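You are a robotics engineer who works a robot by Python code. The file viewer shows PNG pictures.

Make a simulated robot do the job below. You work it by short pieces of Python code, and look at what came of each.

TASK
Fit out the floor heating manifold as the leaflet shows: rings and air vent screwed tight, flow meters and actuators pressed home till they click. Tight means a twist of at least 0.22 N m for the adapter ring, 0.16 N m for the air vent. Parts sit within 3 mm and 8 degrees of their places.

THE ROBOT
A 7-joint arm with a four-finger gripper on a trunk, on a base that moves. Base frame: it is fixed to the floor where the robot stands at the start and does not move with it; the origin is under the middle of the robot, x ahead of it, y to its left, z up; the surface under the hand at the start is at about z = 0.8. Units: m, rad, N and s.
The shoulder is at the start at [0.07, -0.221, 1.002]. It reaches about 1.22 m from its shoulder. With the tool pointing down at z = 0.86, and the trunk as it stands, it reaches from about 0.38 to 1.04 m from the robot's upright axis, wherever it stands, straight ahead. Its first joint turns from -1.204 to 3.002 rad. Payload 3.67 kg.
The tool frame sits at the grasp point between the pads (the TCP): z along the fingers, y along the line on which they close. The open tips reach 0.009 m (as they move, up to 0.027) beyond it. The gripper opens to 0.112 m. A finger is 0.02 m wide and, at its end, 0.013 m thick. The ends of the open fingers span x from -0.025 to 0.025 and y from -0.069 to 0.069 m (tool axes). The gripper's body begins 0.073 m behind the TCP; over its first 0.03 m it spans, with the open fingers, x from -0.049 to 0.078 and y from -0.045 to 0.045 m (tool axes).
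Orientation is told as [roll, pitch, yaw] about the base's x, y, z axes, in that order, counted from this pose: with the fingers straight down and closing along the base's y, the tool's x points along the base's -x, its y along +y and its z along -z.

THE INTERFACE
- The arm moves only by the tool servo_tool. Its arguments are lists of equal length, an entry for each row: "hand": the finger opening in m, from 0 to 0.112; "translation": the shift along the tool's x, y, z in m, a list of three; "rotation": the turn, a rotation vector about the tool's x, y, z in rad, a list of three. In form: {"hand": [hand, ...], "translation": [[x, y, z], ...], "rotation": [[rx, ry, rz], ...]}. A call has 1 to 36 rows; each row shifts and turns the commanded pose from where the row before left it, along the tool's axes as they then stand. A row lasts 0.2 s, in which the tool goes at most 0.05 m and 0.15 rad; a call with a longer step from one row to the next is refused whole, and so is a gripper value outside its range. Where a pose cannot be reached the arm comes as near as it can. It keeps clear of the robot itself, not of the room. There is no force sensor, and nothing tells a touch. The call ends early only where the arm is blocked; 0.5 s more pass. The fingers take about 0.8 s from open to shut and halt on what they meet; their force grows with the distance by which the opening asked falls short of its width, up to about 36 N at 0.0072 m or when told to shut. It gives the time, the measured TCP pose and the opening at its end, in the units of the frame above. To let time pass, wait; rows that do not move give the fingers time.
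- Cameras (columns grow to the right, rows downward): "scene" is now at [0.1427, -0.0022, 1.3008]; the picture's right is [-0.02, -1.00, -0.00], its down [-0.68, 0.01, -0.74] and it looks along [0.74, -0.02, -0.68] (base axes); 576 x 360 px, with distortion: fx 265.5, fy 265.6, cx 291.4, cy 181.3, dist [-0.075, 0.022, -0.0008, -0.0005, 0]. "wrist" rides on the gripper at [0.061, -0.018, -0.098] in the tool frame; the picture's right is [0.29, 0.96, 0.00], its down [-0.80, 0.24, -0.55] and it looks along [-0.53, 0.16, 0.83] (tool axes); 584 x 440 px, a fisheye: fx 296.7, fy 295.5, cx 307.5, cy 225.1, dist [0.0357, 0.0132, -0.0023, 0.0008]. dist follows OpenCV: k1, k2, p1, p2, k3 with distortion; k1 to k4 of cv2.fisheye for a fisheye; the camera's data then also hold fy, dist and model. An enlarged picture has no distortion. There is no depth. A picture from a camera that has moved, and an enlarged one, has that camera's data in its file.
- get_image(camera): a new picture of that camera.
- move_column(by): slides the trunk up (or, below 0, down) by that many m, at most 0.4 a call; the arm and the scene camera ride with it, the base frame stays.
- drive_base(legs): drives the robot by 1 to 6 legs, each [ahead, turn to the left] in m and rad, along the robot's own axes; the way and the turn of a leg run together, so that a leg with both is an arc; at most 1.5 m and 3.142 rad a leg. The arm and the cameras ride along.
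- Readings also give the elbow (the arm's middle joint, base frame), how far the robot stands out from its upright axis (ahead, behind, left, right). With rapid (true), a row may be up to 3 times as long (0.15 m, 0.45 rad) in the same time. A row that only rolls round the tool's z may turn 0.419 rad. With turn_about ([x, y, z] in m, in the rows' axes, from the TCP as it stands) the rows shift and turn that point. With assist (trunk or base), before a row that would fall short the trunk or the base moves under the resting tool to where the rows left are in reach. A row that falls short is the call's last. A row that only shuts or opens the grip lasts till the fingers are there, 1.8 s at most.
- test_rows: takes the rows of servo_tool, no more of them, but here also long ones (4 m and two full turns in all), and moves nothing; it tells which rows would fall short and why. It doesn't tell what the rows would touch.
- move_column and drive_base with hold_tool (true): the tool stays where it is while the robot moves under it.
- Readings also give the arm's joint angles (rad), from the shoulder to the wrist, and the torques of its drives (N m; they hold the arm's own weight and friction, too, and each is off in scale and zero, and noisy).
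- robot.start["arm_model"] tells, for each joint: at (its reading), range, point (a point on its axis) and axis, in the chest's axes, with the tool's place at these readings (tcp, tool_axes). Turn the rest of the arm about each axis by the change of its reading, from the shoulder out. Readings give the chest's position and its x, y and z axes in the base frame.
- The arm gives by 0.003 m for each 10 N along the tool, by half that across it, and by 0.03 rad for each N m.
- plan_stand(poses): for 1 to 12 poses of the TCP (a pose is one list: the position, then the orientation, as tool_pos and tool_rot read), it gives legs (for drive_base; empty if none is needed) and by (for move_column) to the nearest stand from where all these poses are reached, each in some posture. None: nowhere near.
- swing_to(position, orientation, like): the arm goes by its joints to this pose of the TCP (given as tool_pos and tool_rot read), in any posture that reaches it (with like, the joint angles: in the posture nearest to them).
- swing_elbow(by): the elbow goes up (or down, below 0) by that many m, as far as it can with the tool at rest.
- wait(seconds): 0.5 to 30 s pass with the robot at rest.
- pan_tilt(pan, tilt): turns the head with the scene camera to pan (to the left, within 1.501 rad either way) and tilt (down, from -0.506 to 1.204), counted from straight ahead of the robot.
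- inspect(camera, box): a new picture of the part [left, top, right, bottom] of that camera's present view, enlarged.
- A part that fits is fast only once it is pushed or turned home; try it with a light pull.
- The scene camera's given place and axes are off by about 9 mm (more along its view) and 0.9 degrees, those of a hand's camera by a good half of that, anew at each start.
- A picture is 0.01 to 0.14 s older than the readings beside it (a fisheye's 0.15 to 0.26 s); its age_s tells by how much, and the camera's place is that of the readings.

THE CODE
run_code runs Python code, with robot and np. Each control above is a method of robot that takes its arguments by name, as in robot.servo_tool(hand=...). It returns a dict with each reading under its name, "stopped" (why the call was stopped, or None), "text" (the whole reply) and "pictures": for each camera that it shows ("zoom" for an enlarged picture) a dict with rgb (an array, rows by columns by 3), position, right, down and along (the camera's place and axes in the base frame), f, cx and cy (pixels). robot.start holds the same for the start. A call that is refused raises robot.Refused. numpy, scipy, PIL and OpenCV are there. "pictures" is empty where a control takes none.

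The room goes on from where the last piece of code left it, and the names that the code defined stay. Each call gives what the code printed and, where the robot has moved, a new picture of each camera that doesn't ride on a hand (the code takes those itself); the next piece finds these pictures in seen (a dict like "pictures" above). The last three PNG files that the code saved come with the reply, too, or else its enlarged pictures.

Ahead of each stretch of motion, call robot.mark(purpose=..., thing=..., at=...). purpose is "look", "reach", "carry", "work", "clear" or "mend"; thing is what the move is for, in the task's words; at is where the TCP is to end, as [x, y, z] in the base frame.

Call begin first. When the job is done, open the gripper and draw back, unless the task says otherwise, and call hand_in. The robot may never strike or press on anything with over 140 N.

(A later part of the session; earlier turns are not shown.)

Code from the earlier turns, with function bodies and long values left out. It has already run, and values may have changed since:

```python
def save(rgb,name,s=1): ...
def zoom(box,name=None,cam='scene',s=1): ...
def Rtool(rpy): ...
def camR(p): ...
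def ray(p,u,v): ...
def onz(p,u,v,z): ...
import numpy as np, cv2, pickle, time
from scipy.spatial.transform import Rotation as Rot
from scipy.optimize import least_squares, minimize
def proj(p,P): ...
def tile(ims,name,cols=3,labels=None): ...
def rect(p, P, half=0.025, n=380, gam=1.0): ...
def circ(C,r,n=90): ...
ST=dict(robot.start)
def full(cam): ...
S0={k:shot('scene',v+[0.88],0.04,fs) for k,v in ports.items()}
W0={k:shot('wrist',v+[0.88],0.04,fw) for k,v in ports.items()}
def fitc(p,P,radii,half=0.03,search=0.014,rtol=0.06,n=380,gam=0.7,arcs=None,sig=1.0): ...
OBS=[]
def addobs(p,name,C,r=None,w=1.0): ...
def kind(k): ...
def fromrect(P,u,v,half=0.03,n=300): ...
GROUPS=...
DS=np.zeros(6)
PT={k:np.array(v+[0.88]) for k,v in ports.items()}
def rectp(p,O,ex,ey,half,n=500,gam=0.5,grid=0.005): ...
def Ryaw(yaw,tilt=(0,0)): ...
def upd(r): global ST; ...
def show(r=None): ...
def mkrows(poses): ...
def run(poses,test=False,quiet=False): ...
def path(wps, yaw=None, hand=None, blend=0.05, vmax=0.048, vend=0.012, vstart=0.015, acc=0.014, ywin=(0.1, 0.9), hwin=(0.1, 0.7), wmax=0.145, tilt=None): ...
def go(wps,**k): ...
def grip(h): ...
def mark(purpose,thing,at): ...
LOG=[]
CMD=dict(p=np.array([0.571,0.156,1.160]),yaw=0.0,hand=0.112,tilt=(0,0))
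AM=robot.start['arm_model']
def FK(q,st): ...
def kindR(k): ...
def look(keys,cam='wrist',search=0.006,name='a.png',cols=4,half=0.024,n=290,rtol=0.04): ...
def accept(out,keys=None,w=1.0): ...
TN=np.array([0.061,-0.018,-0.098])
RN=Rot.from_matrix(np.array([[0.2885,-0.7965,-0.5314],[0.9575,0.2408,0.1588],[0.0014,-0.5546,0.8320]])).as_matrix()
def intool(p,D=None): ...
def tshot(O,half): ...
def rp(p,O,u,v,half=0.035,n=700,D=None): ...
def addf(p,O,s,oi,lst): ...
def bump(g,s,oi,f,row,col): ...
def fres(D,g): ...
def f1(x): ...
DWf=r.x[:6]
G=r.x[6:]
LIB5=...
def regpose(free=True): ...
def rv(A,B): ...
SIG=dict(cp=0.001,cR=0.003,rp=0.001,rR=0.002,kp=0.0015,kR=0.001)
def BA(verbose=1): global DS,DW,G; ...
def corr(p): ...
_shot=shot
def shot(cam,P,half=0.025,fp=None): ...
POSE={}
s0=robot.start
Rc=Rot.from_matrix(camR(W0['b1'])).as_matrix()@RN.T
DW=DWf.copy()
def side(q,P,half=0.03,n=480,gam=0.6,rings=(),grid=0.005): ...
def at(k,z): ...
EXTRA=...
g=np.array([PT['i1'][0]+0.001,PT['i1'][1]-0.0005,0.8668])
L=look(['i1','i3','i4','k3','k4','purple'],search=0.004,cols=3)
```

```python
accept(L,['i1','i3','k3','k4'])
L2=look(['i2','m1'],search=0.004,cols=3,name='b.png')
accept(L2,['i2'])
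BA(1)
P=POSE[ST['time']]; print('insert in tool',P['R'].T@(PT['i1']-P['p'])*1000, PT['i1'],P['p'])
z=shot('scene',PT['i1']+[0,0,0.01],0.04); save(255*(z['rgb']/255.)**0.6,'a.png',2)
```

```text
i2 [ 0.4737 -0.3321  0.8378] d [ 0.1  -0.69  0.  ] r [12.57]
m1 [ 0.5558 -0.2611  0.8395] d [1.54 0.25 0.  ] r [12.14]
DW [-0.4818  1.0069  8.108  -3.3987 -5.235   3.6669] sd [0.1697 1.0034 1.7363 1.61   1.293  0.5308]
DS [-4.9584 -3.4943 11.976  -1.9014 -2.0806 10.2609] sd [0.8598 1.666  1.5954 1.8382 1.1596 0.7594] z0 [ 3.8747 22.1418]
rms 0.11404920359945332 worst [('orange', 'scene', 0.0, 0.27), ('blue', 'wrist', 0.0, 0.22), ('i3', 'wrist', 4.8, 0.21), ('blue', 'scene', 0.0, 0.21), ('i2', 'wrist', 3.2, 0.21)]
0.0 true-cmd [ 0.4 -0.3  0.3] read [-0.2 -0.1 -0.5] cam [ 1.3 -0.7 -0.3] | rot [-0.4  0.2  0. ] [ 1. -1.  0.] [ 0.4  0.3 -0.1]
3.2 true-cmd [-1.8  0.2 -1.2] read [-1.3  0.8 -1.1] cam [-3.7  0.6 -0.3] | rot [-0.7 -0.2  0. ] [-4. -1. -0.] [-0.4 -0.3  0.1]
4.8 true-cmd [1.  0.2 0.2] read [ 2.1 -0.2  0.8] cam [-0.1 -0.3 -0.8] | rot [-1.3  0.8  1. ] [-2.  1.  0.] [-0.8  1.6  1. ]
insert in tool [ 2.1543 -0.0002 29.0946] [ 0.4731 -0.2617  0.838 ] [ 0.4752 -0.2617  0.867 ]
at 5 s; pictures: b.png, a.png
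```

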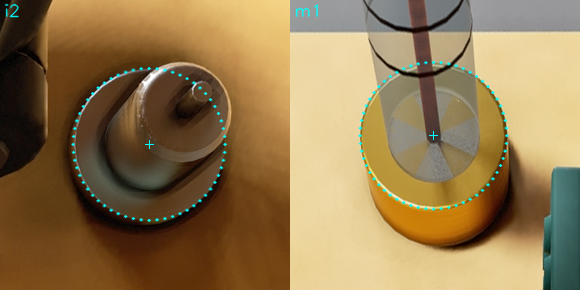

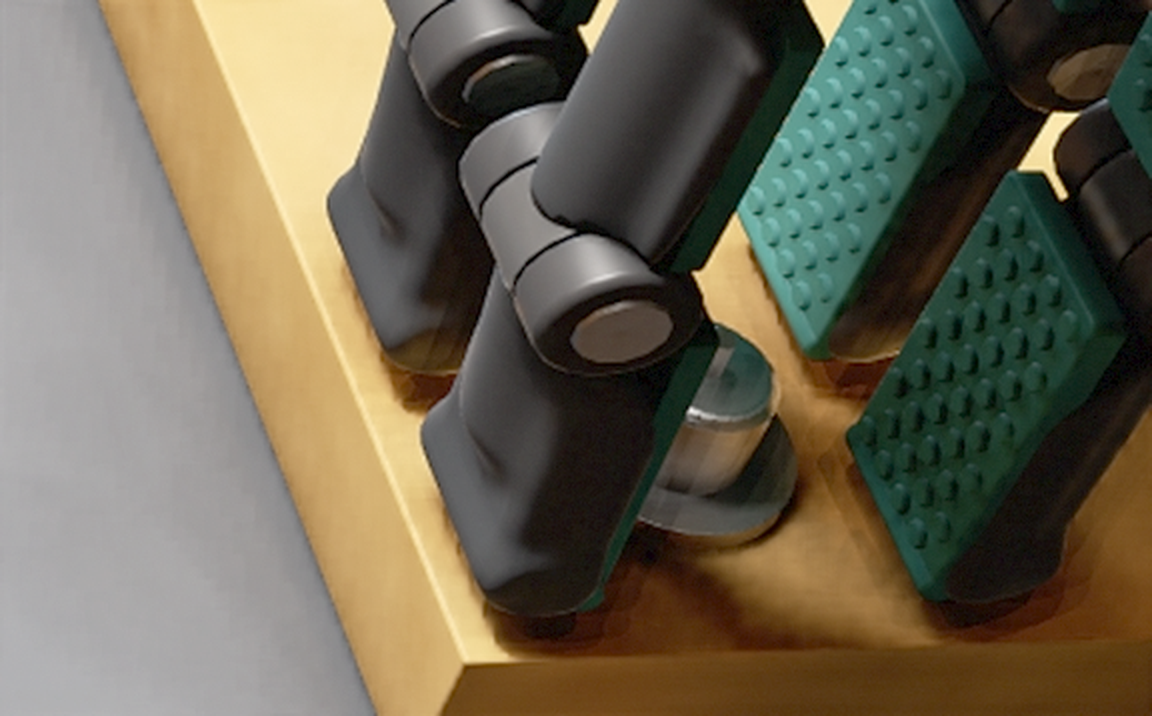

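```python
def intoolpos(k):
    P=POSE[ST['time']]; return P['R'].T@(PT[k]-P['p'])
g=CMD['p']+[-0.0021,0,-0.0014]
mark('reach','valve insert',g)
run([(g,0,0.024),(g,0,0.020),(g,0,0.006)])
regpose()
L=look(['i1','i2','i3','k3'],search=0.003,cols=4)
z=tshot([0,0,0.025],0.03); save(255*(z['rgb']/255.)**0.6,'b.png',1.5)
```

```text
t 6.3 pos [0.4742, -0.2624, 0.8658] err [ 2.  -0.5  0.4] rot [0.001, 0.0, 0.0] grip 0.0104 stop None
   q [2.581, 1.049, 0.653, 2.44, -1.262, -1.26, 1.121] tau [32.86, -23.59, 13.86, -6.57, -0.05, -0.13, 0.32] chest z 1.0025
i1 [ 0.4763 -0.2639  0.838 ] d [ 3.27 -2.16  0.  ] r [11.38]
i2 [ 0.4731 -0.3312  0.8379] d [-0.32  0.57  0.  ] r [12.51]
i3 [ 0.4734 -0.401   0.8379] d [-0.47  0.82  0.  ] r [12.28]
k3 [ 0.6954 -0.4917  0.8342] d [-1.06  1.03  0.  ] r [13.42  8.32]
at 6 s; pictures: scene, a.png, b.png
```

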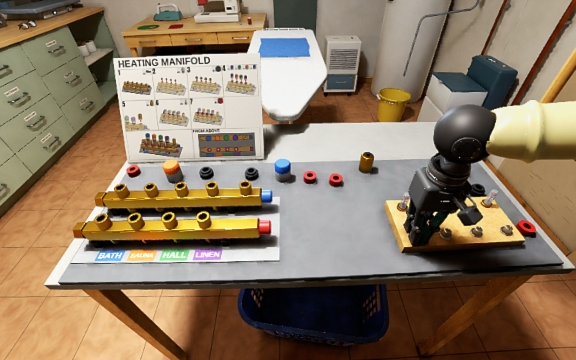

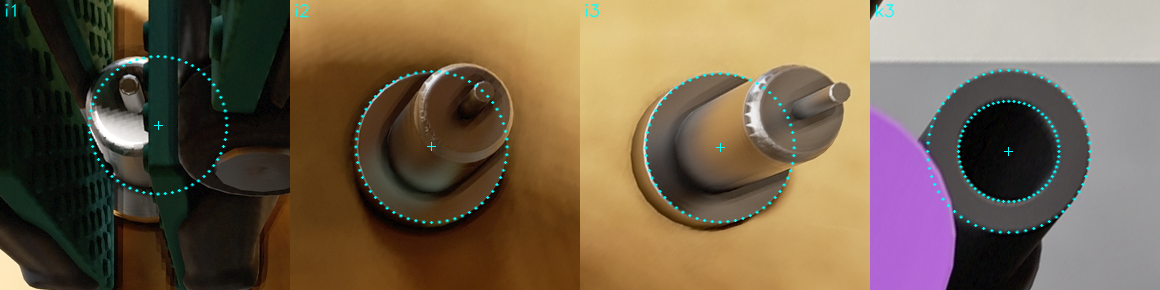

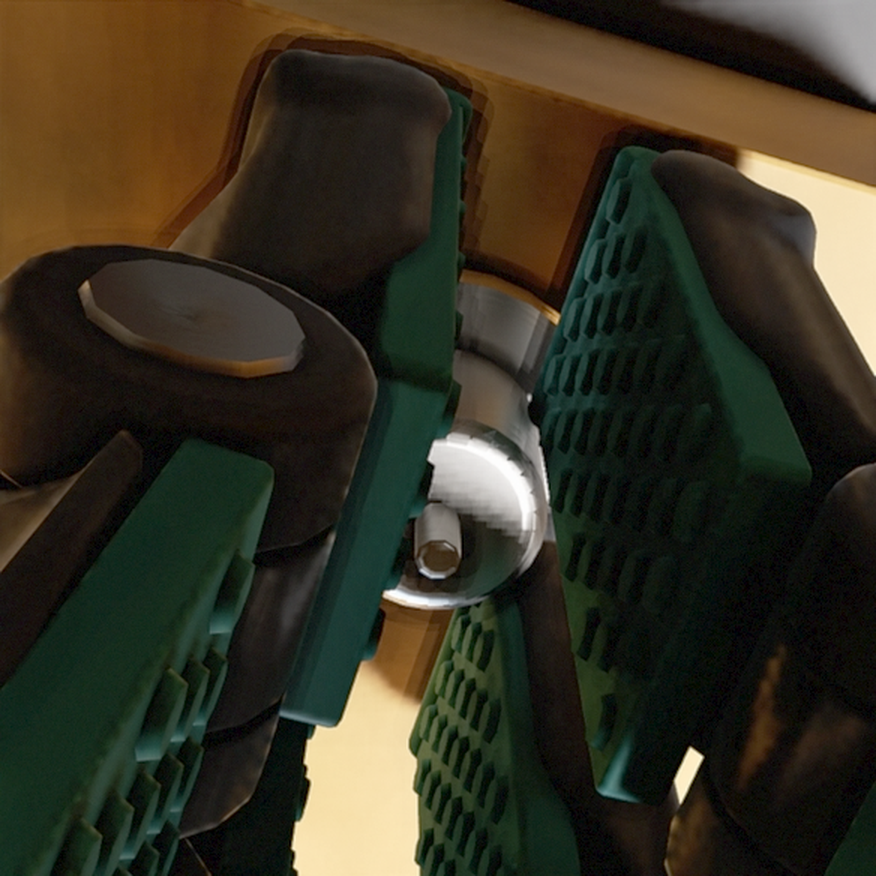

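```python
accept(L,['i2','i3','k3']); BA(1); print(intoolpos('i1')*1000)
p0=CMD['p'].copy(); h=np.array([PT['b1'][0],PT['b1'][1],0.956])
def lift(dz,n=None,v=0.012):
    n=n or int(np.ceil(dz/v)); return [(CMD['p']+[0,0,dz*((i+1)/n)**1.4],CMD['yaw'],CMD['hand']) for i in range(n)]
ps=path([p0+[0,0,0.115],h+[0,0,0.035],h],blend=0.07,vstart=0.004,acc=0.008,vend=0.005)
print(len(ps),np.array([p[0] for p in ps[:6]])-p0)
mark('carry','valve insert',h)
run(ps); regpose()
L=look(['b1','b2','b3','b4','b5','f1','f2','f3','r1','orange','k1','k2'],search=0.004,cols=4)
z=shot('scene',PT['b1']+[0,0,0.02],0.04); save(255*(z['rgb']/255.)**0.6,'b.png',2)
save(full('wrist')['rgb'],'w.png',2)
```

```text
DW [-0.4916  1.0154  8.0927 -3.3838 -5.1584  3.6858] sd [0.1669 1.0027 1.7361 1.5677 1.2711 0.524 ]
DS [-5.0433 -3.4264 12.0057 -1.914  -2.1037 10.3546] sd [0.8468 1.6591 1.5807 1.8127 1.1248 0.7466] z0 [ 3.8621 22.1309]
rms 0.1117115659859141 worst [('orange', 'scene', 0.0, 0.26), ('blue', 'wrist', 0.0, 0.23), ('i2', 'wrist', 3.2, 0.23), ('blue', 'scene', 0.0, 0.22), ('i3', 'wrist', 4.8, 0.21)]
0.0 true-cmd [ 0.4 -0.3  0.2] read [-0.2 -0.1 -0.5] cam [ 1.3 -0.7 -0.3] | rot [-0.3  0.2 -0. ] [ 1. -1.  0.] [ 0.4  0.3 -0.1]
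3.2 true-cmd [-1.9  0.3 -1.2] read [-1.3  0.8 -1.1] cam [-3.7  0.6 -0.3] | rot [-0.7 -0.2 -0. ] [-4. -1. -0.] [-0.4 -0.3  0.1]
4.8 true-cmd [0.9 0.3 0.2] read [ 2.1 -0.2  0.8] cam [-0.1 -0.3 -0.8] | rot [-1.3  0.8  1. ] [-2.  1.  0.] [-0.8  1.6  1. ]
6.3 true-cmd [ 1.2 -0.5  0.4] read [ 2.  -0.5  0.4] cam [1.1 0.1 0.3] | rot [ 1.9 -0.   0.8] [1. 0. 0.] [ 2.5 -0.1  1. ]
[ 0.3592  0.7463 27.9169]
21 [[0.     0.     0.0079]
 [0.     0.     0.0237]
 [0.     0.0001 0.0474]
 [0.0009 0.0053 0.0783]
 [0.0053 0.0301 0.1074]
 [0.013  0.0746 0.1162]]
t 11.0 pos [0.5841, 0.3825, 0.9589] err [-0.5 -0.1  2.9] rot [-0.001, 0.0, 0.002] grip 0.0104 stop None
   q [2.29, -0.251, 1.152, 1.4, -0.723, -1.223, 1.333] tau [53.64, 22.38, 11.72, -14.69, -0.03, -0.06, 0.38] chest z 1.0023
b1 [0.5809 0.3859 0.8943] d [-3.74  3.35  0.  ] r [13.56  8.93]
b2 [0.5838 0.313  0.8944] d [-0.67  0.51  0.  ] r [12.75  8.59]
b3 [0.5834 0.2436 0.8943] d [-1.06  0.98  0.  ] r [12.87  8.37]
b4 [0.5832 0.1737 0.8943] d [-1.25  1.21  0.  ] r [12.54  8.65]
Traceback (most recent call last):
  File "code22", line 9, in <module>
    L=look(['b1','b2','b3','b4','b5','f1','f2','f3','r1','orange','k1','k2'],search=0.004,cols=4)
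  File "code14", line 18, in look
    p=shot(cam,PT[k],half*1.4,corr(fp)); q=corr(p)
  File "code6", line 49, in shot
    z=robot.inspect(camera=cam,box=[int(round(b)) for b in box])['pictures']['zoom']
      ~~~~~~~~~~~~~^^^^^^^^^^^^^^^^^^^^^^^^^^^^^^^^^^^^^^^^^^^^^
Refused: -14 is not a number from 0 to 584
at 11 s; pictures: scene, 133_zoom.png, 134_zoom.png, 135_zoom.png
```

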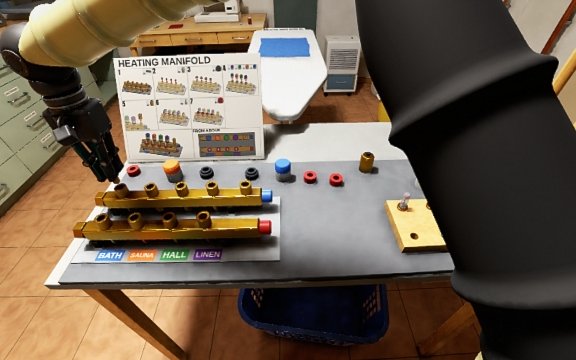

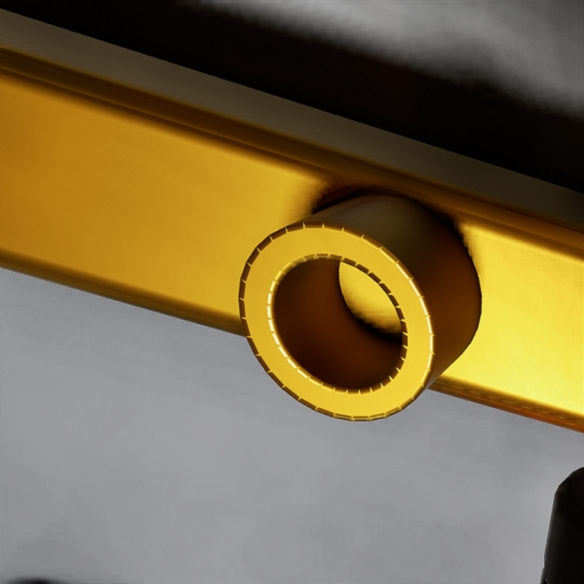

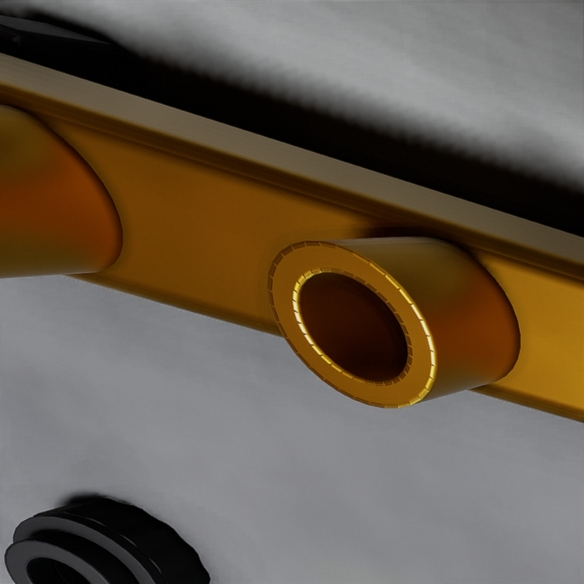

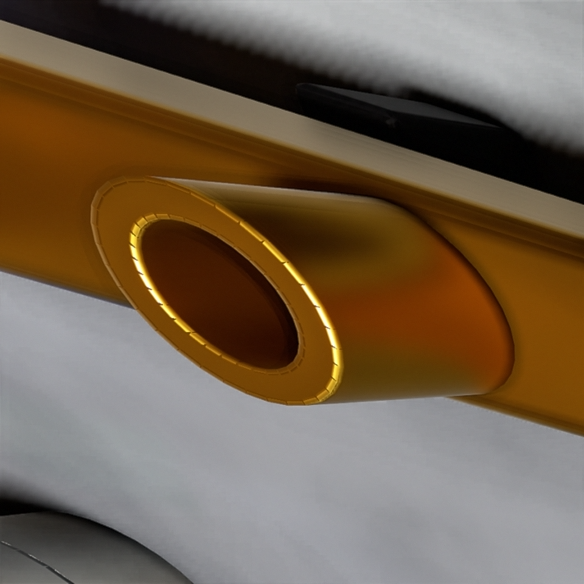

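```python
def look(keys,cam='wrist',search=0.004,name='a.png',cols=4,half=0.024,n=290,rtol=0.04,quiet=False):
    fp=full(cam); fp['cam']=cam; out={}; vs=[]; lab=[]; cf=corr(fp)
    W,H=(576,360) if cam=='scene' else (584,440)
    for k in keys:
        uv=proj(cf,circ(PT[k],0.016,12))
        if uv.min()<3 or uv[:,0].max()>W-3 or uv[:,1].max()>H-3: continue
        p=shot(cam,PT[k],half*1.4,cf); q=corr(p)
        C,r,vis=fitc(q,PT[k],kindR(k),half=half,search=search,rtol=rtol,n=n); vs.append(vis); out[k]=(p,q,C,r); lab.append(k)
        if not quiet: print(k,'d',np.round((C-PT[k])[:2]*1000,2),'r',np.round(r*1000,2))
    if name: tile(vs,name,cols,lab)
    return out
L=look(['b2','b3','b4','b5','f1','f2','f3','r1','orange','k1','k2'])
z=shot('scene',PT['b1']+[0,0,0.02],0.04); save(255*(z['rgb']/255.)**0.6,'b.png',2)
save(full('wrist')['rgb'],'w.png',2)
```

```text
b2 d [-0.67  0.52] r [12.75  8.59]
b3 d [-1.06  0.98] r [12.87  8.37]
r1 d [3.63 0.75] r [17.14  8.33]
orange d [-0.36  0.9 ] r [18.29]
k1 d [-1.12  0.51] r [13.43  8.44]
k2 d [-1.72  1.42] r [13.39  8.38]
at 11 s; pictures: a.png, b.png, w.png
```

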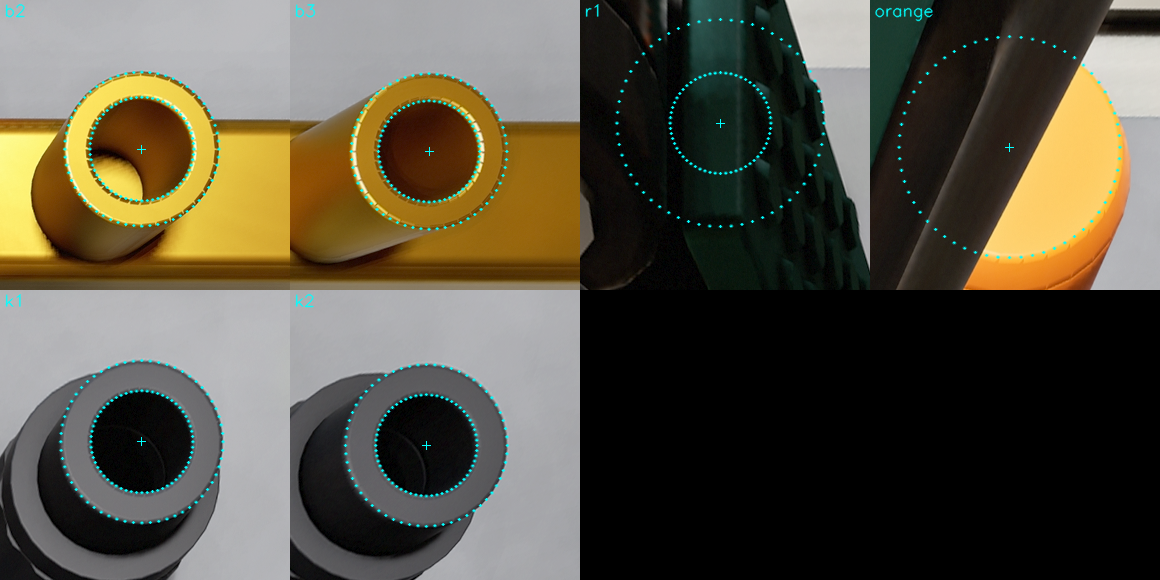

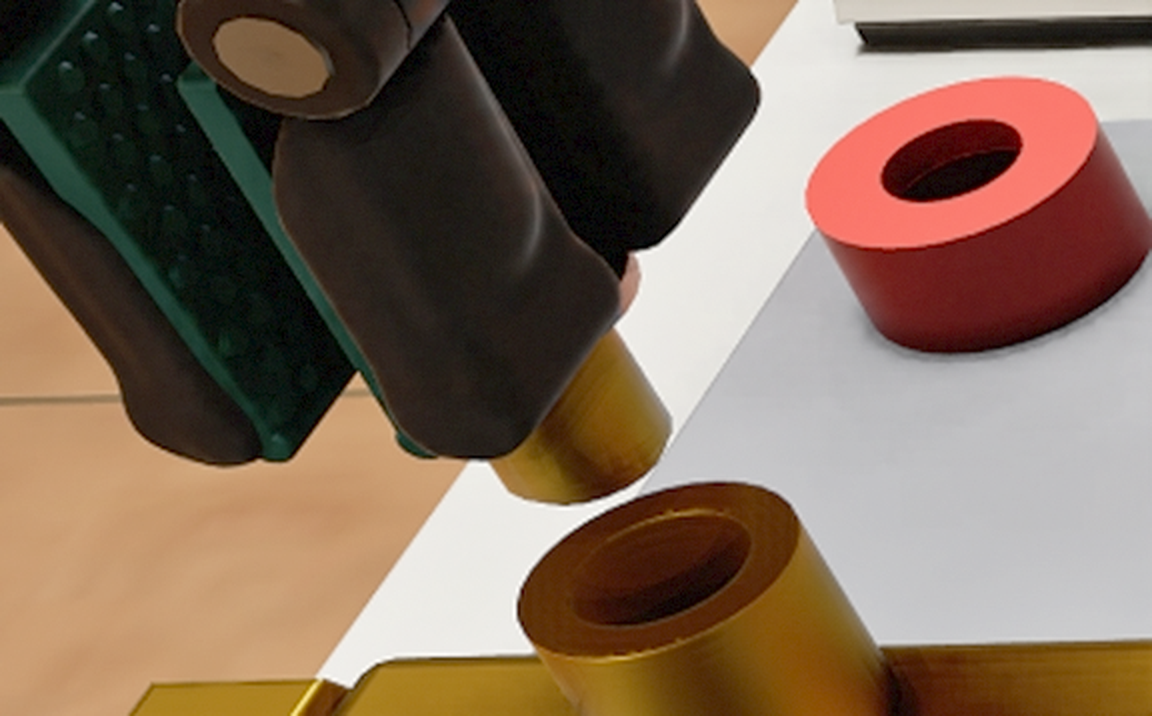

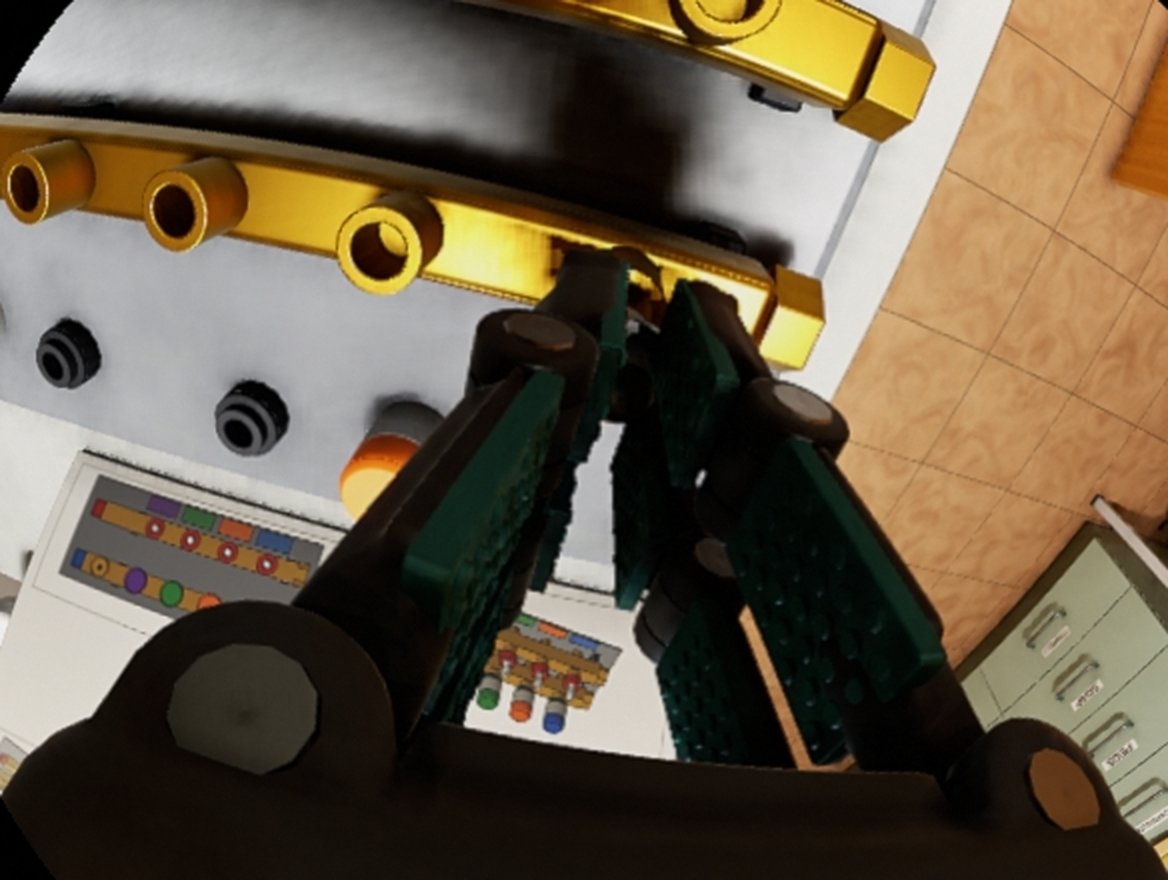

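```python
accept(L,['b2','b3','k1','k2'])
# scene camera now (trunk may have shifted a little): tie it again on the ports
LS=look(['b1','b2','b3','f1','f2','k1'],cam='scene',name='c.png',cols=3)
BA(1)
P=POSE[ST['time']]; print('b1 in tool',intoolpos('b1')*1000,PT['b1'])
def over(q,curves,s=2,gam=0.6,cols=None):
    im=(255*(np.asarray(q['rgb'])/255.)**gam).astype(np.uint8); im=cv2.resize(im,None,fx=s,fy=s,interpolation=cv2.INTER_CUBIC)
    for i,W in enumerate(curves):
        for u,v in (proj(q,W)+0.5)*s-0.5: cv2.circle(im,(int(u*16),int(v*16)),16,[(0,255,255),(255,0,255),(0,255,0),(255,255,0),(255,255,255)][i%5],-1,cv2.LINE_AA,4)
    return im
def tcirc(z,r,off=(0,0),n=60):
    P=POSE[ST['time']]; return P['p']+circ([off[0],off[1],z],r,n)@P['R'].T
z=shot('scene',PT['b1']+[0,0,0.02],0.03)
save(over(corr(z),[circ(PT['b1'],0.0128),circ(PT['b1'],0.0083),tcirc(0.0475,0.0078),tcirc(0.0279,0.0123)]),'b.png')
z=tshot([0,0,0.035],0.022)
save(over(corr(z),[circ(PT['b1'],0.0128),tcirc(0.0109,0.0015),tcirc(0.0159,0.0068),tcirc(0.0279,0.0123)],1.5,0.45),'a.png')
```

```text
b1 d [0.   0.09] r [12.91  8.46]
b2 d [-0.1   0.04] r [12.9   8.44]
b3 d [0.01 0.03] r [12.93  8.47]
f1 d [0.   0.16] r [12.89  8.42]
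f2 d [0.11 0.15] r [12.87  8.51]
k1 d [0.05 0.22] r [13.45  8.47]
DW [-0.4803  1.0416  8.0858 -3.1886 -5.237   3.5845] sd [0.1508 1.0017 1.7355 1.5313 1.1459 0.5117]
DS [-5.1132 -3.279  11.968  -1.9125 -2.0311 10.2556] sd [0.7507 1.6133 1.5634 1.6855 1.0061 0.6546] z0 [ 3.8559 22.133 ]
rms 0.11378847078281203 worst [('orange', 'scene', 0.0, 0.27), ('i2', 'wrist', 3.2, 0.22), ('blue', 'wrist', 0.0, 0.22), ('i3', 'wrist', 4.8, 0.21), ('blue', 'scene', 0.0, 0.21)]
0.0 true-cmd [ 0.4 -0.2  0.1] read [-0.2 -0.1 -0.5] cam [ 1.3 -0.7 -0.3] | rot [-0.3  0.2 -0.1] [ 1. -1.  0.] [ 0.4  0.3 -0.1]
3.2 true-cmd [-2.   0.3 -1.3] read [-1.3  0.8 -1.1] cam [-3.7  0.6 -0.3] | rot [-0.7 -0.2 -0.1] [-4. -1. -0.] [-0.4 -0.3  0.1]
4.8 true-cmd [0.8 0.4 0.1] read [ 2.1 -0.2  0.8] cam [-0.1 -0.3 -0.8] | rot [-1.3  0.8  1. ] [-2.  1.  0.] [-0.8  1.6  1. ]
6.3 true-cmd [ 1.1 -0.5  0.3] read [ 2.  -0.5  0.4] cam [1.1 0.1 0.3] | rot [ 2.  -0.   0.8] [1. 0. 0.] [ 2.5 -0.1  1. ]
11.0 true-cmd [ 0.1 -0.1  2.1] read [-0.5 -0.1  2.9] cam [0.1 0.  2.2] | rot [-0.4 -0.4  0.3] [-1. -0.  2.] [ 0.1 -0.4 -0.7]
b1 in tool [ 0.2095  0.1995 63.9396] [0.5845 0.3826 0.8942]
at 11 s; pictures: c.png, b.png, a.png
```

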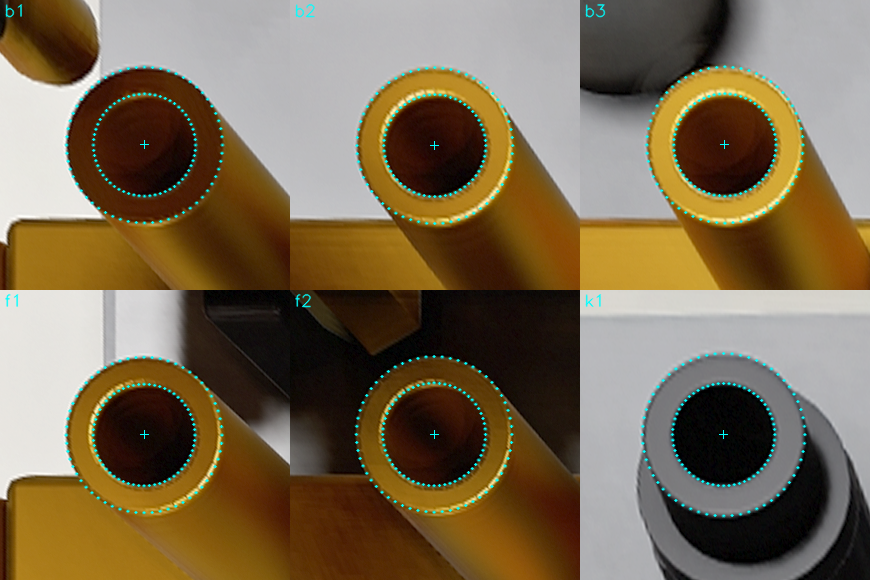

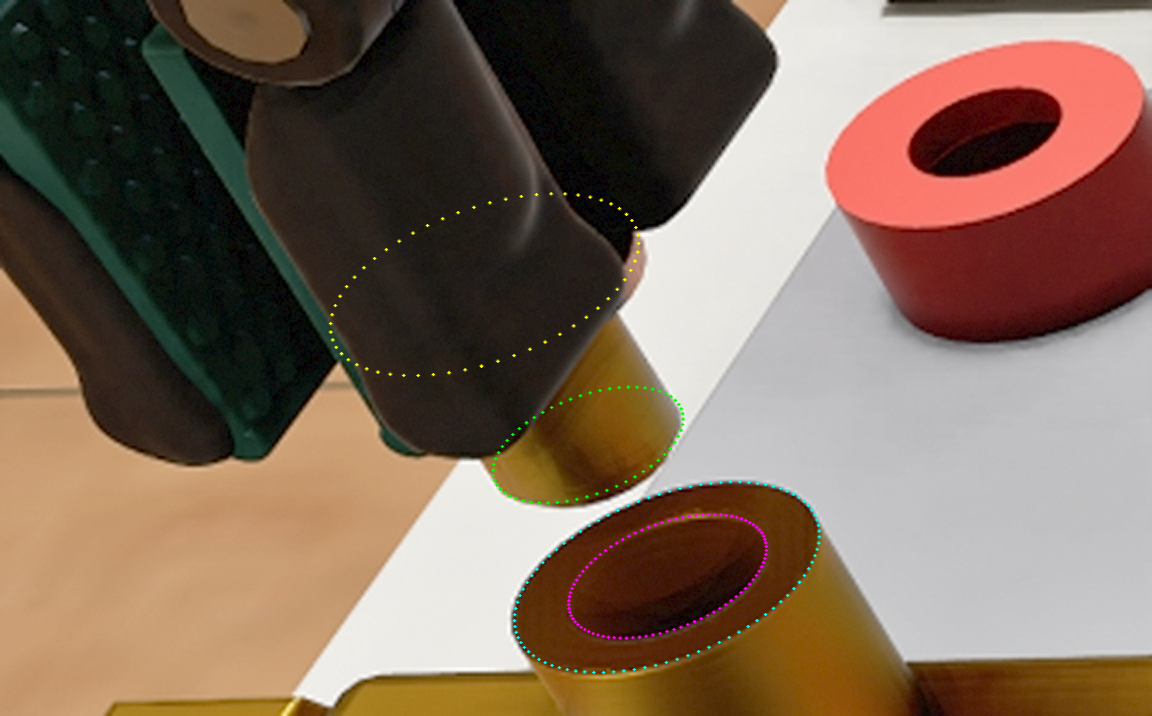

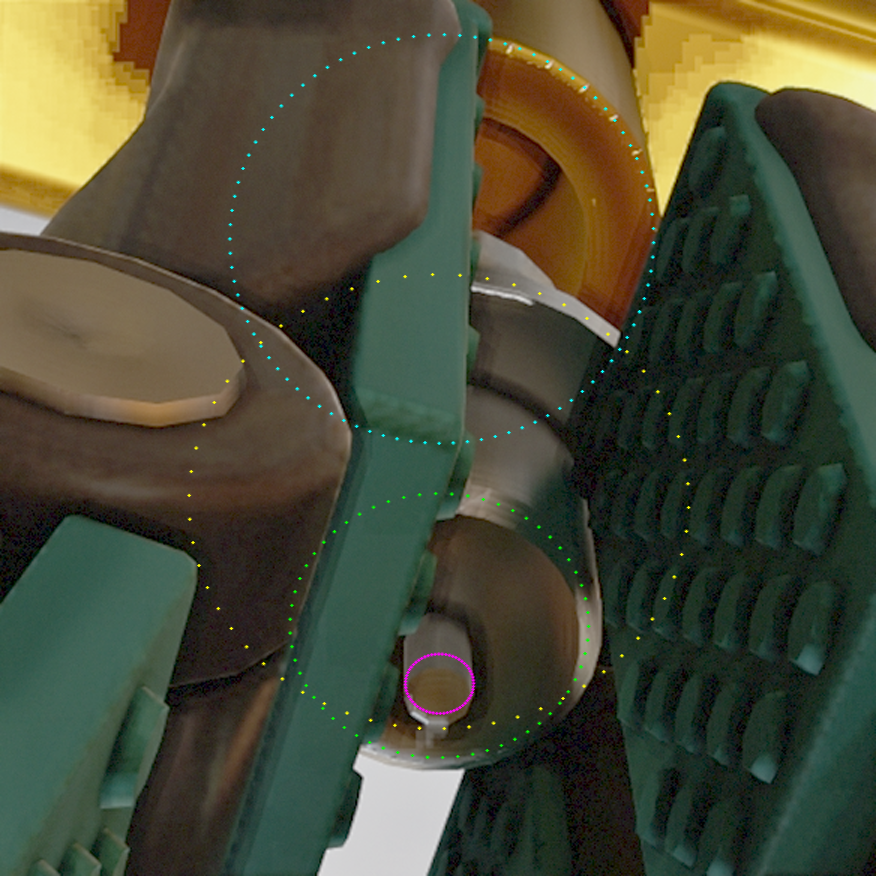

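```python
LIB6=r'''
def pnp(L,keys=None,verbose=True,free=True):
    P=POSE[ST['time']]; keys=[k for k in (keys or L) if k in L]; D=[];W=[]
    for k in keys:
        p,q,C,r=L[k]; X=(C-q['position'])@camR(q); D.append(X/np.linalg.norm(X)); W.append(PT[k])
    D=np.array(D);W=np.array(W); B={k:rv(P[k],P['cR']) for k in('cR','rR','kR')}; f=1 if free else 0.1
    def res(x,raw=False):
        R=Rot.from_rotvec(x[3:]).as_matrix()@P['cR']; cp=x[:3]+R@(TN+RN@DW[:3]); cR=R@RN@Rot.from_rotvec(DW[3:]).as_matrix()
        X=(W-cp)@cR; e=X-D*np.linalg.norm(X,axis=1)[:,None]
        if raw: return np.linalg.norm(e,axis=1)
        return np.r_[e.ravel()/0.00015,f*(x[:3]-P['cp'])/0.0015,(x[:3]-P['rp'])/0.0008,(x[:3]-P['kp'])/0.0008,f*(x[3:]-B['cR'])/0.003,(x[3:]-B['rR'])/0.0018,(x[3:]-B['kR'])/0.0006]
    r=least_squares(res,np.r_[P['p'],B['kR']],loss='cauchy',f_scale=2.0,x_scale=1e-3)
    P['p']=r.x[:3].copy(); P['R']=Rot.from_rotvec(r.x[3:]).as_matrix()@P['cR']
    if verbose: print('true-cmd',np.round((P['p']-P['cp'])*1000,1),'read',np.round((P['rp']-P['cp'])*1000,1),'cam',np.round((P['kp']-P['cp'])*1000,1),'rot',np.round(r.x[3:]*1000,1),'res',{k:float(round(e*1000,2)) for k,e in zip(keys,res(r.x,True))})
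    return P
def locate(keys,name='c.png',free=True,search=0.003):
    P=regpose(free); P['p']=(P['rp']+P['kp'])/2
    L=look(keys,search=search,name=name,quiet=True,n=240,cols=5); pnp(L,free=free); return L
def slow(d,n,hand=None):
    p=CMD['p'].copy(); return [(p+np.array(d)*(i+1)/n,CMD['yaw'],CMD['hand'] if hand is None else hand) for i in range(n)]
def ease(d,n,hand=None,lat=0.5):
    # vertical move eased at both ends; the sideways part is done within the first share
    p=CMD['p'].copy(); d=np.array(d,float); out=[]
    for i in range(n):
        u=(i+1)/n; s=0.35*u+0.65*(3*u*u-2*u**3); l=min(1,u/lat)
        out.append((p+d*[l,l,s],CMD['yaw'],CMD['hand'] if hand is None else hand))
    return out
'''
exec(LIB6)
g=CMD['p']+[-0.0002,0.0002,-0.0135]
mark('carry','valve insert',g+[0,0,-0.019])
run(ease(g-CMD['p'],3))
L=locate(['b2','b3','k1','k2'])
print('b1 in tool',intoolpos('b1')*1000)
z=shot('scene',PT['b1']+[0,0,0.01],0.025)
save(over(corr(z),[circ(PT['b1'],0.0128),circ(PT['b1'],0.0083),tcirc(0.0478,0.0078)]),'b.png')
```

```text
t 11.9 pos [0.5845, 0.3839, 0.9419] err [ 0.1  1.1 -0.6] rot [-0.001, 0.0, 0.002] grip 0.0104 stop None
   q [2.281, -0.26, 1.136, 1.407, -0.726, -1.201, 1.337] tau [53.57, 22.65, 11.42, -14.52, -0.05, -0.08, 0.34] chest z 1.0023
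true-cmd [0.5 0.8 2. ] read [ 0.1  1.1 -0.6] cam [-1.2 -0.5  0.1] rot [-0.5  0.4  1.5] res {'b2': 0.12, 'b3': 0.11, 'k1': 0.08, 'k2': 0.15}
b1 in tool [ 0.3304 -0.9461 50.3337]
at 12 s; pictures: scene, c.png, b.png
```

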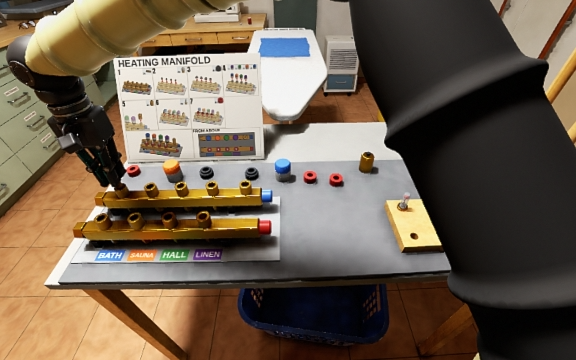

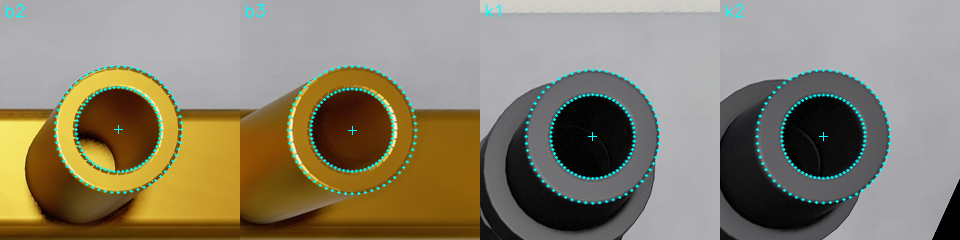

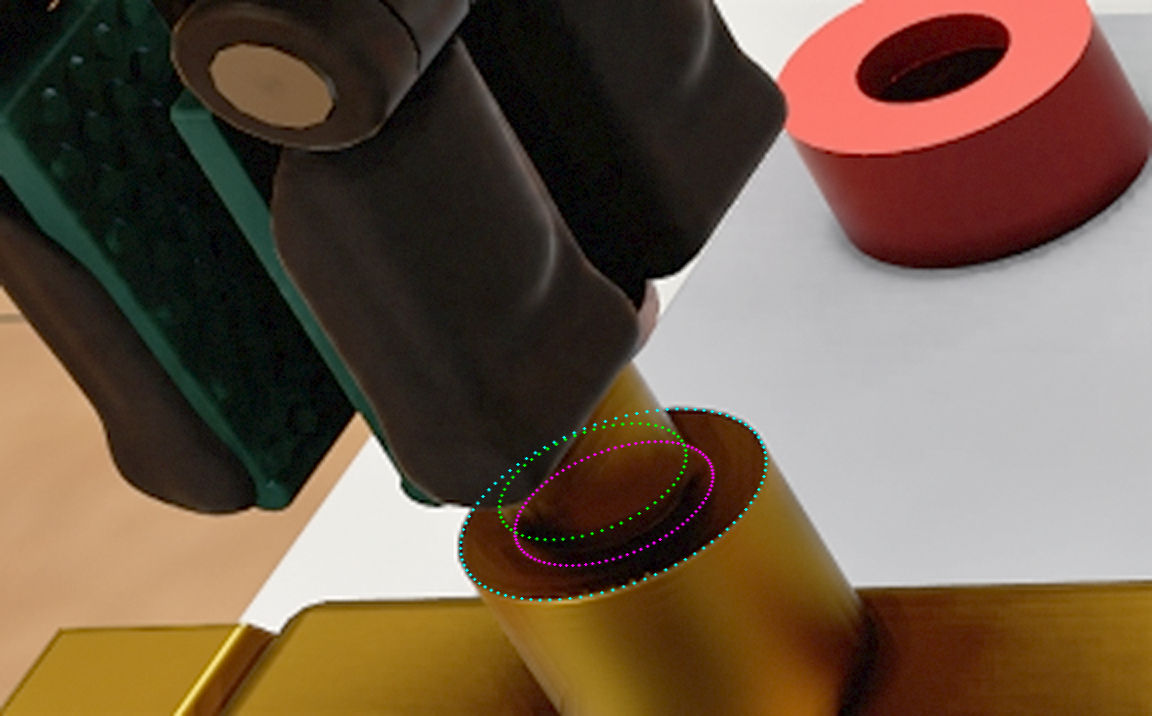

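```python
ps=[(CMD['p']+[-0.0003,-0.0009,-0.001],0,CMD['hand'])]
b=ps[0][0]
for dz in (0.003,0.007,0.012,0.016,0.019,0.020): ps.append((b-[0,0,dz],0,CMD['hand']))
run(ps)
L=locate(['b2','b3','k1','k2'],free=False)
print('b1 in tool',intoolpos('b1')*1000)
z=shot('scene',PT['b1']+[0,0,0.005],0.025)
save(over(corr(z),[circ(PT['b1'],0.0128),circ(PT['b1']+[0,0,0.0025],0.0123)]),'b.png')
z=tshot([0,0,0.025],0.022)
save(over(corr(z),[circ(PT['b1'],0.0128),tcirc(0.0109,0.0015),tcirc(0.0159,0.0068),tcirc(0.0279,0.0123)],1.5,0.45),'a.png')
```

```text
t 13.4 pos [0.5853, 0.381, 0.923] err [ 1.2 -0.9  1.5] rot [0.001, 0.0, 0.002] grip 0.0104 stop None
   q [2.262, -0.262, 1.126, 1.421, -0.742, -1.176, 1.347] tau [51.1, 19.01, 10.34, -12.77, -0.11, -0.09, 0.35] chest z 1.0018
true-cmd [1.  1.1 2.2] read [ 1.2 -0.9  1.5] cam [ 0.1 -1.4  2.7] rot [-0.1  1.1  1. ] res {'b2': 0.03, 'b3': 0.04, 'k1': 0.13}
b1 in tool [ 0.5265 -0.3736 29.5027]
at 13 s; pictures: scene, c.png, b.png, a.png
```

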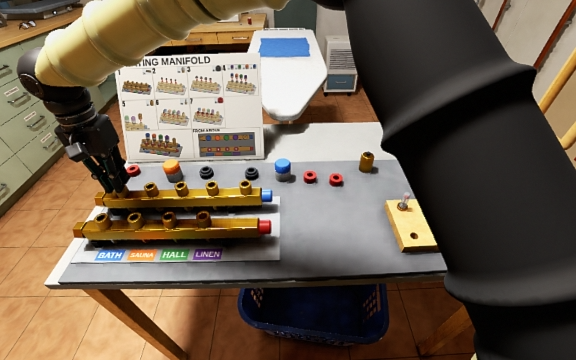

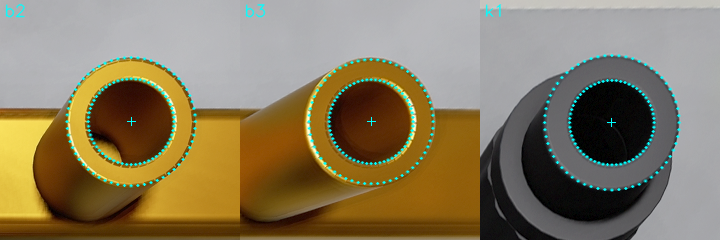

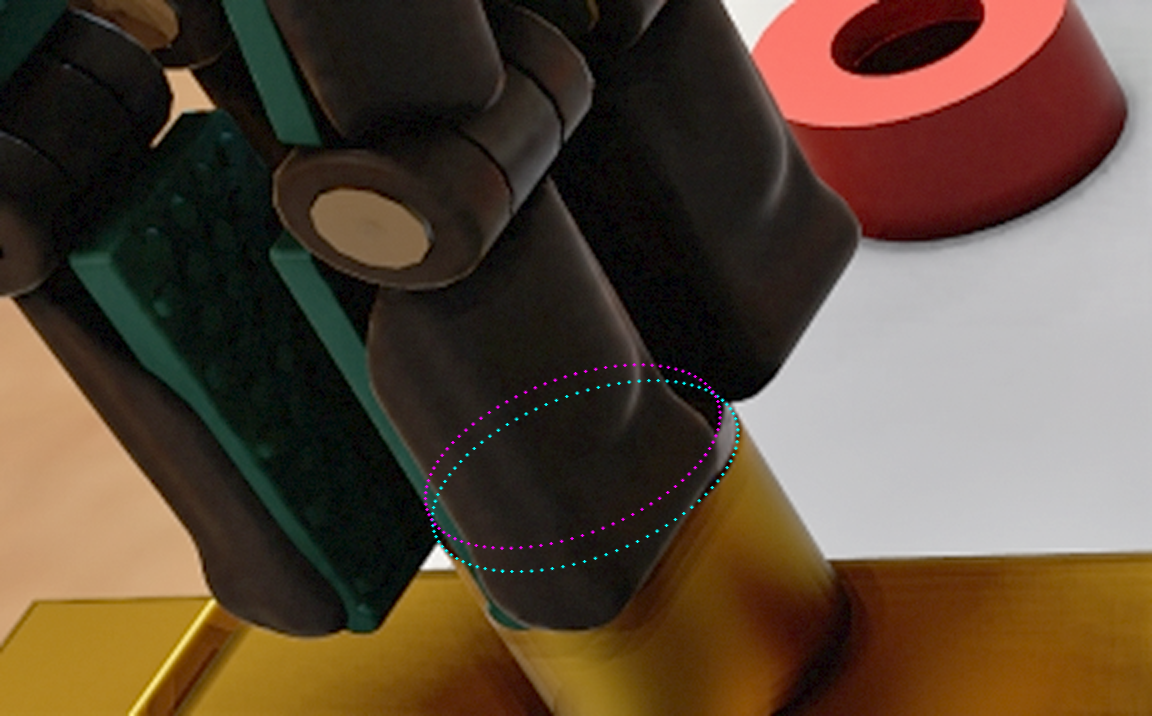

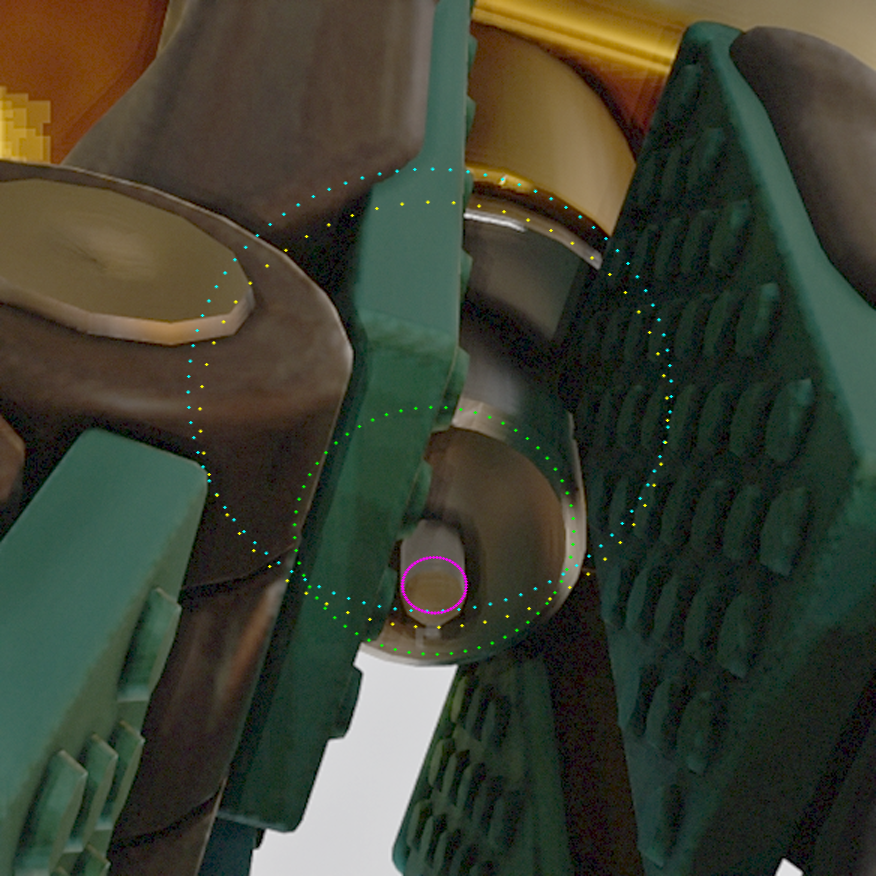

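```python
def jac(q,st):
    pts=[np.array(a,float) for a in AM['point']]; ax=[np.array(a)/np.linalg.norm(a) for a in AM['axis']]; tcp=np.array(AM['tcp'],float)
    for j in range(6,-1,-1):
        Q=Rot.from_rotvec(ax[j]*(q[j]-AM['at'][j])).as_matrix(); o=pts[j]
        tcp=o+Q@(tcp-o)
        for i in range(j+1,7): pts[i]=o+Q@(pts[i]-o); ax[i]=Q@ax[i]
    return np.array([np.r_[np.cross(ax[j],tcp-pts[j]),ax[j]] for j in range(7)])
def force(ref,now=None):
    now=now or ST; J=jac(now['joint angles'],now); dt=np.array(now['joint torques'])-np.array(ref['joint torques'])
    w=1/np.array([0.5,0.5,0.4,0.3,0.08,0.08,0.05])
    return np.round(-np.linalg.lstsq(J[:6,:3]*w[:6,None],dt[:6]*w[:6],rcond=None)[0],1)
print('force on the hand',force(LOG[-2]))
def release(h,thing):
    mark('clear',thing,CMD['p']+[0,0,0.04]); run([(CMD['p'],CMD['yaw'],h)],quiet=True)
def travel(g,zc,purpose,thing,hand=None,yaw=None,blend=0.06,vstart=0.006,vend=0.005,acc=0.009,zc2=None,**k):
    p0=CMD['p'].copy(); g=np.array(g,float); zc2=zc if zc2 is None else zc2
    mark(purpose,thing,g)
    return go([[p0[0],p0[1],zc],[g[0],g[1],zc2],g],hand=hand,yaw=yaw,blend=blend,vstart=vstart,vend=vend,acc=acc,**k)
release(0.032,'valve insert')
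g=np.array([PT['i2'][0]-0.0005,PT['i2'][1],0.8657])
travel(g,0.985,'reach','valve insert',zc2=0.95)
L=locate(['i2','i3','i4','k3','k4','m1','m2'][:5])
print(intoolpos('i2')*1000)
```

```text
force on the hand [ 0.2 -0.3  5.4]
t 19.2 pos [0.4725, -0.331, 0.8663] err [-0.2  0.6  0.6] rot [0.003, 0.0, 0.002] grip 0.0316 stop None
   q [2.642, 1.257, 0.616, 2.414, -1.316, -1.428, 0.991] tau [29.1, -29.14, 14.9, -5.06, 0.04, -0.12, 0.35] chest z 1.0033
true-cmd [-0.6  1.5  0.9] read [-0.2  0.6  0.6] cam [-0.9  1.8  0.4] rot [2.7 2.2 1.6] res {'i2': 0.17, 'i3': 0.07, 'i4': 0.09, 'k3': 3.34, 'k4': 0.14}
[-1.2046 -1.5725 28.7916]
at 19 s; pictures: scene, c.png
```

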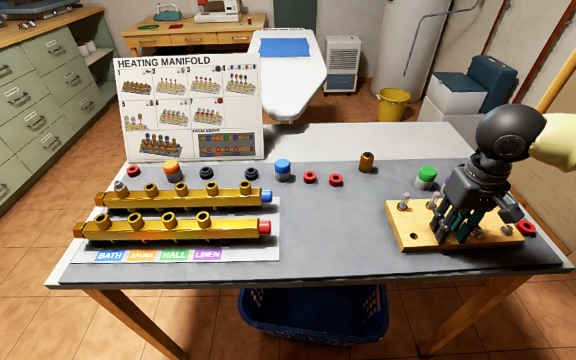

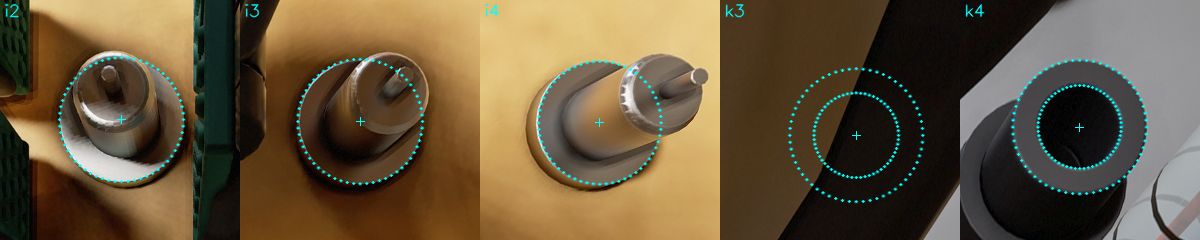

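```python
RADS={}
_kindR=kindR
def kindR(k): return RADS[k] if k in RADS else _kindR(k)
def pick(k,zt,pre,h,thing):
    P=POSE[ST['time']]; d=PT[k]-(P['p']+P['R']@[0,0,zt]); g=CMD['p']+d
    print('pick corr',np.round(d*1000,1)); mark('reach',thing,g)
    run([(g,CMD['yaw'],pre),(g,CMD['yaw'],h)])
pick('i2',0.0279,0.021,0.006,'valve insert')
h=np.array([PT['b2'][0]-0.0004,PT['b2'][1]-0.0005,0.9455])
travel(h,0.975,'carry','valve insert',vstart=0.003,acc=0.007)
L=locate(['b3','b4','f2','k1','k2','blue','r1'])
print('port in tool',intoolpos('b2')*1000)
def chk(k,zt,r,zoomh=0.025):
    z=shot('scene',PT[k]+[0,0,0.008],zoomh)
    a=over(corr(z),[circ(PT[k],0.0128),circ(PT[k],0.0083),tcirc(zt,r)],1.3)
    z=tshot([0,0,0.03],0.022)
    b=over(corr(z),[circ(PT[k],0.0128),tcirc(0.0109,0.0015),tcirc(0.0159,0.0068),tcirc(0.0279,0.0123)],0.8,0.45)
    tile([a,b],'a.png',2)
chk('b2',0.0478,0.0078)
```

```text
pick corr [ 1.2 -1.6 -0.9]
t 20.2 pos [0.4747, -0.3326, 0.8653] err [0.7 0.6 0.5] rot [0.004, 0.0, 0.001] grip 0.0105 stop None
   q [2.642, 1.26, 0.613, 2.41, -1.319, -1.428, 0.986] tau [28.8, -29.22, 14.47, -5.46, -0.08, -0.16, 0.28] chest z 1.0033
t 25.1 pos [0.5842, 0.3125, 0.9448] err [ 0.2  0.4 -0.7] rot [0.002, 0.0, 0.001] grip 0.0105 stop None
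   q [2.286, -0.12, 1.143, 1.571, -0.787, -1.173, 1.363] tau [54.56, 17.49, 13.17, -13.49, -0.14, -0.04, 0.41] chest z 1.0033
true-cmd [ 1.5  0.7 -1.5] read [ 0.2  0.4 -0.7] cam [ 1.3 -0.1 -1.6] rot [1.6 0.9 1.4] res {'b3': 0.1, 'b4': 0.3, 'k1': 0.03, 'k2': 0.1, 'r1': 0.3}
port in tool [ 1.0818 -0.239  49.8347]
at 25 s; pictures: scene, c.png, a.png
```

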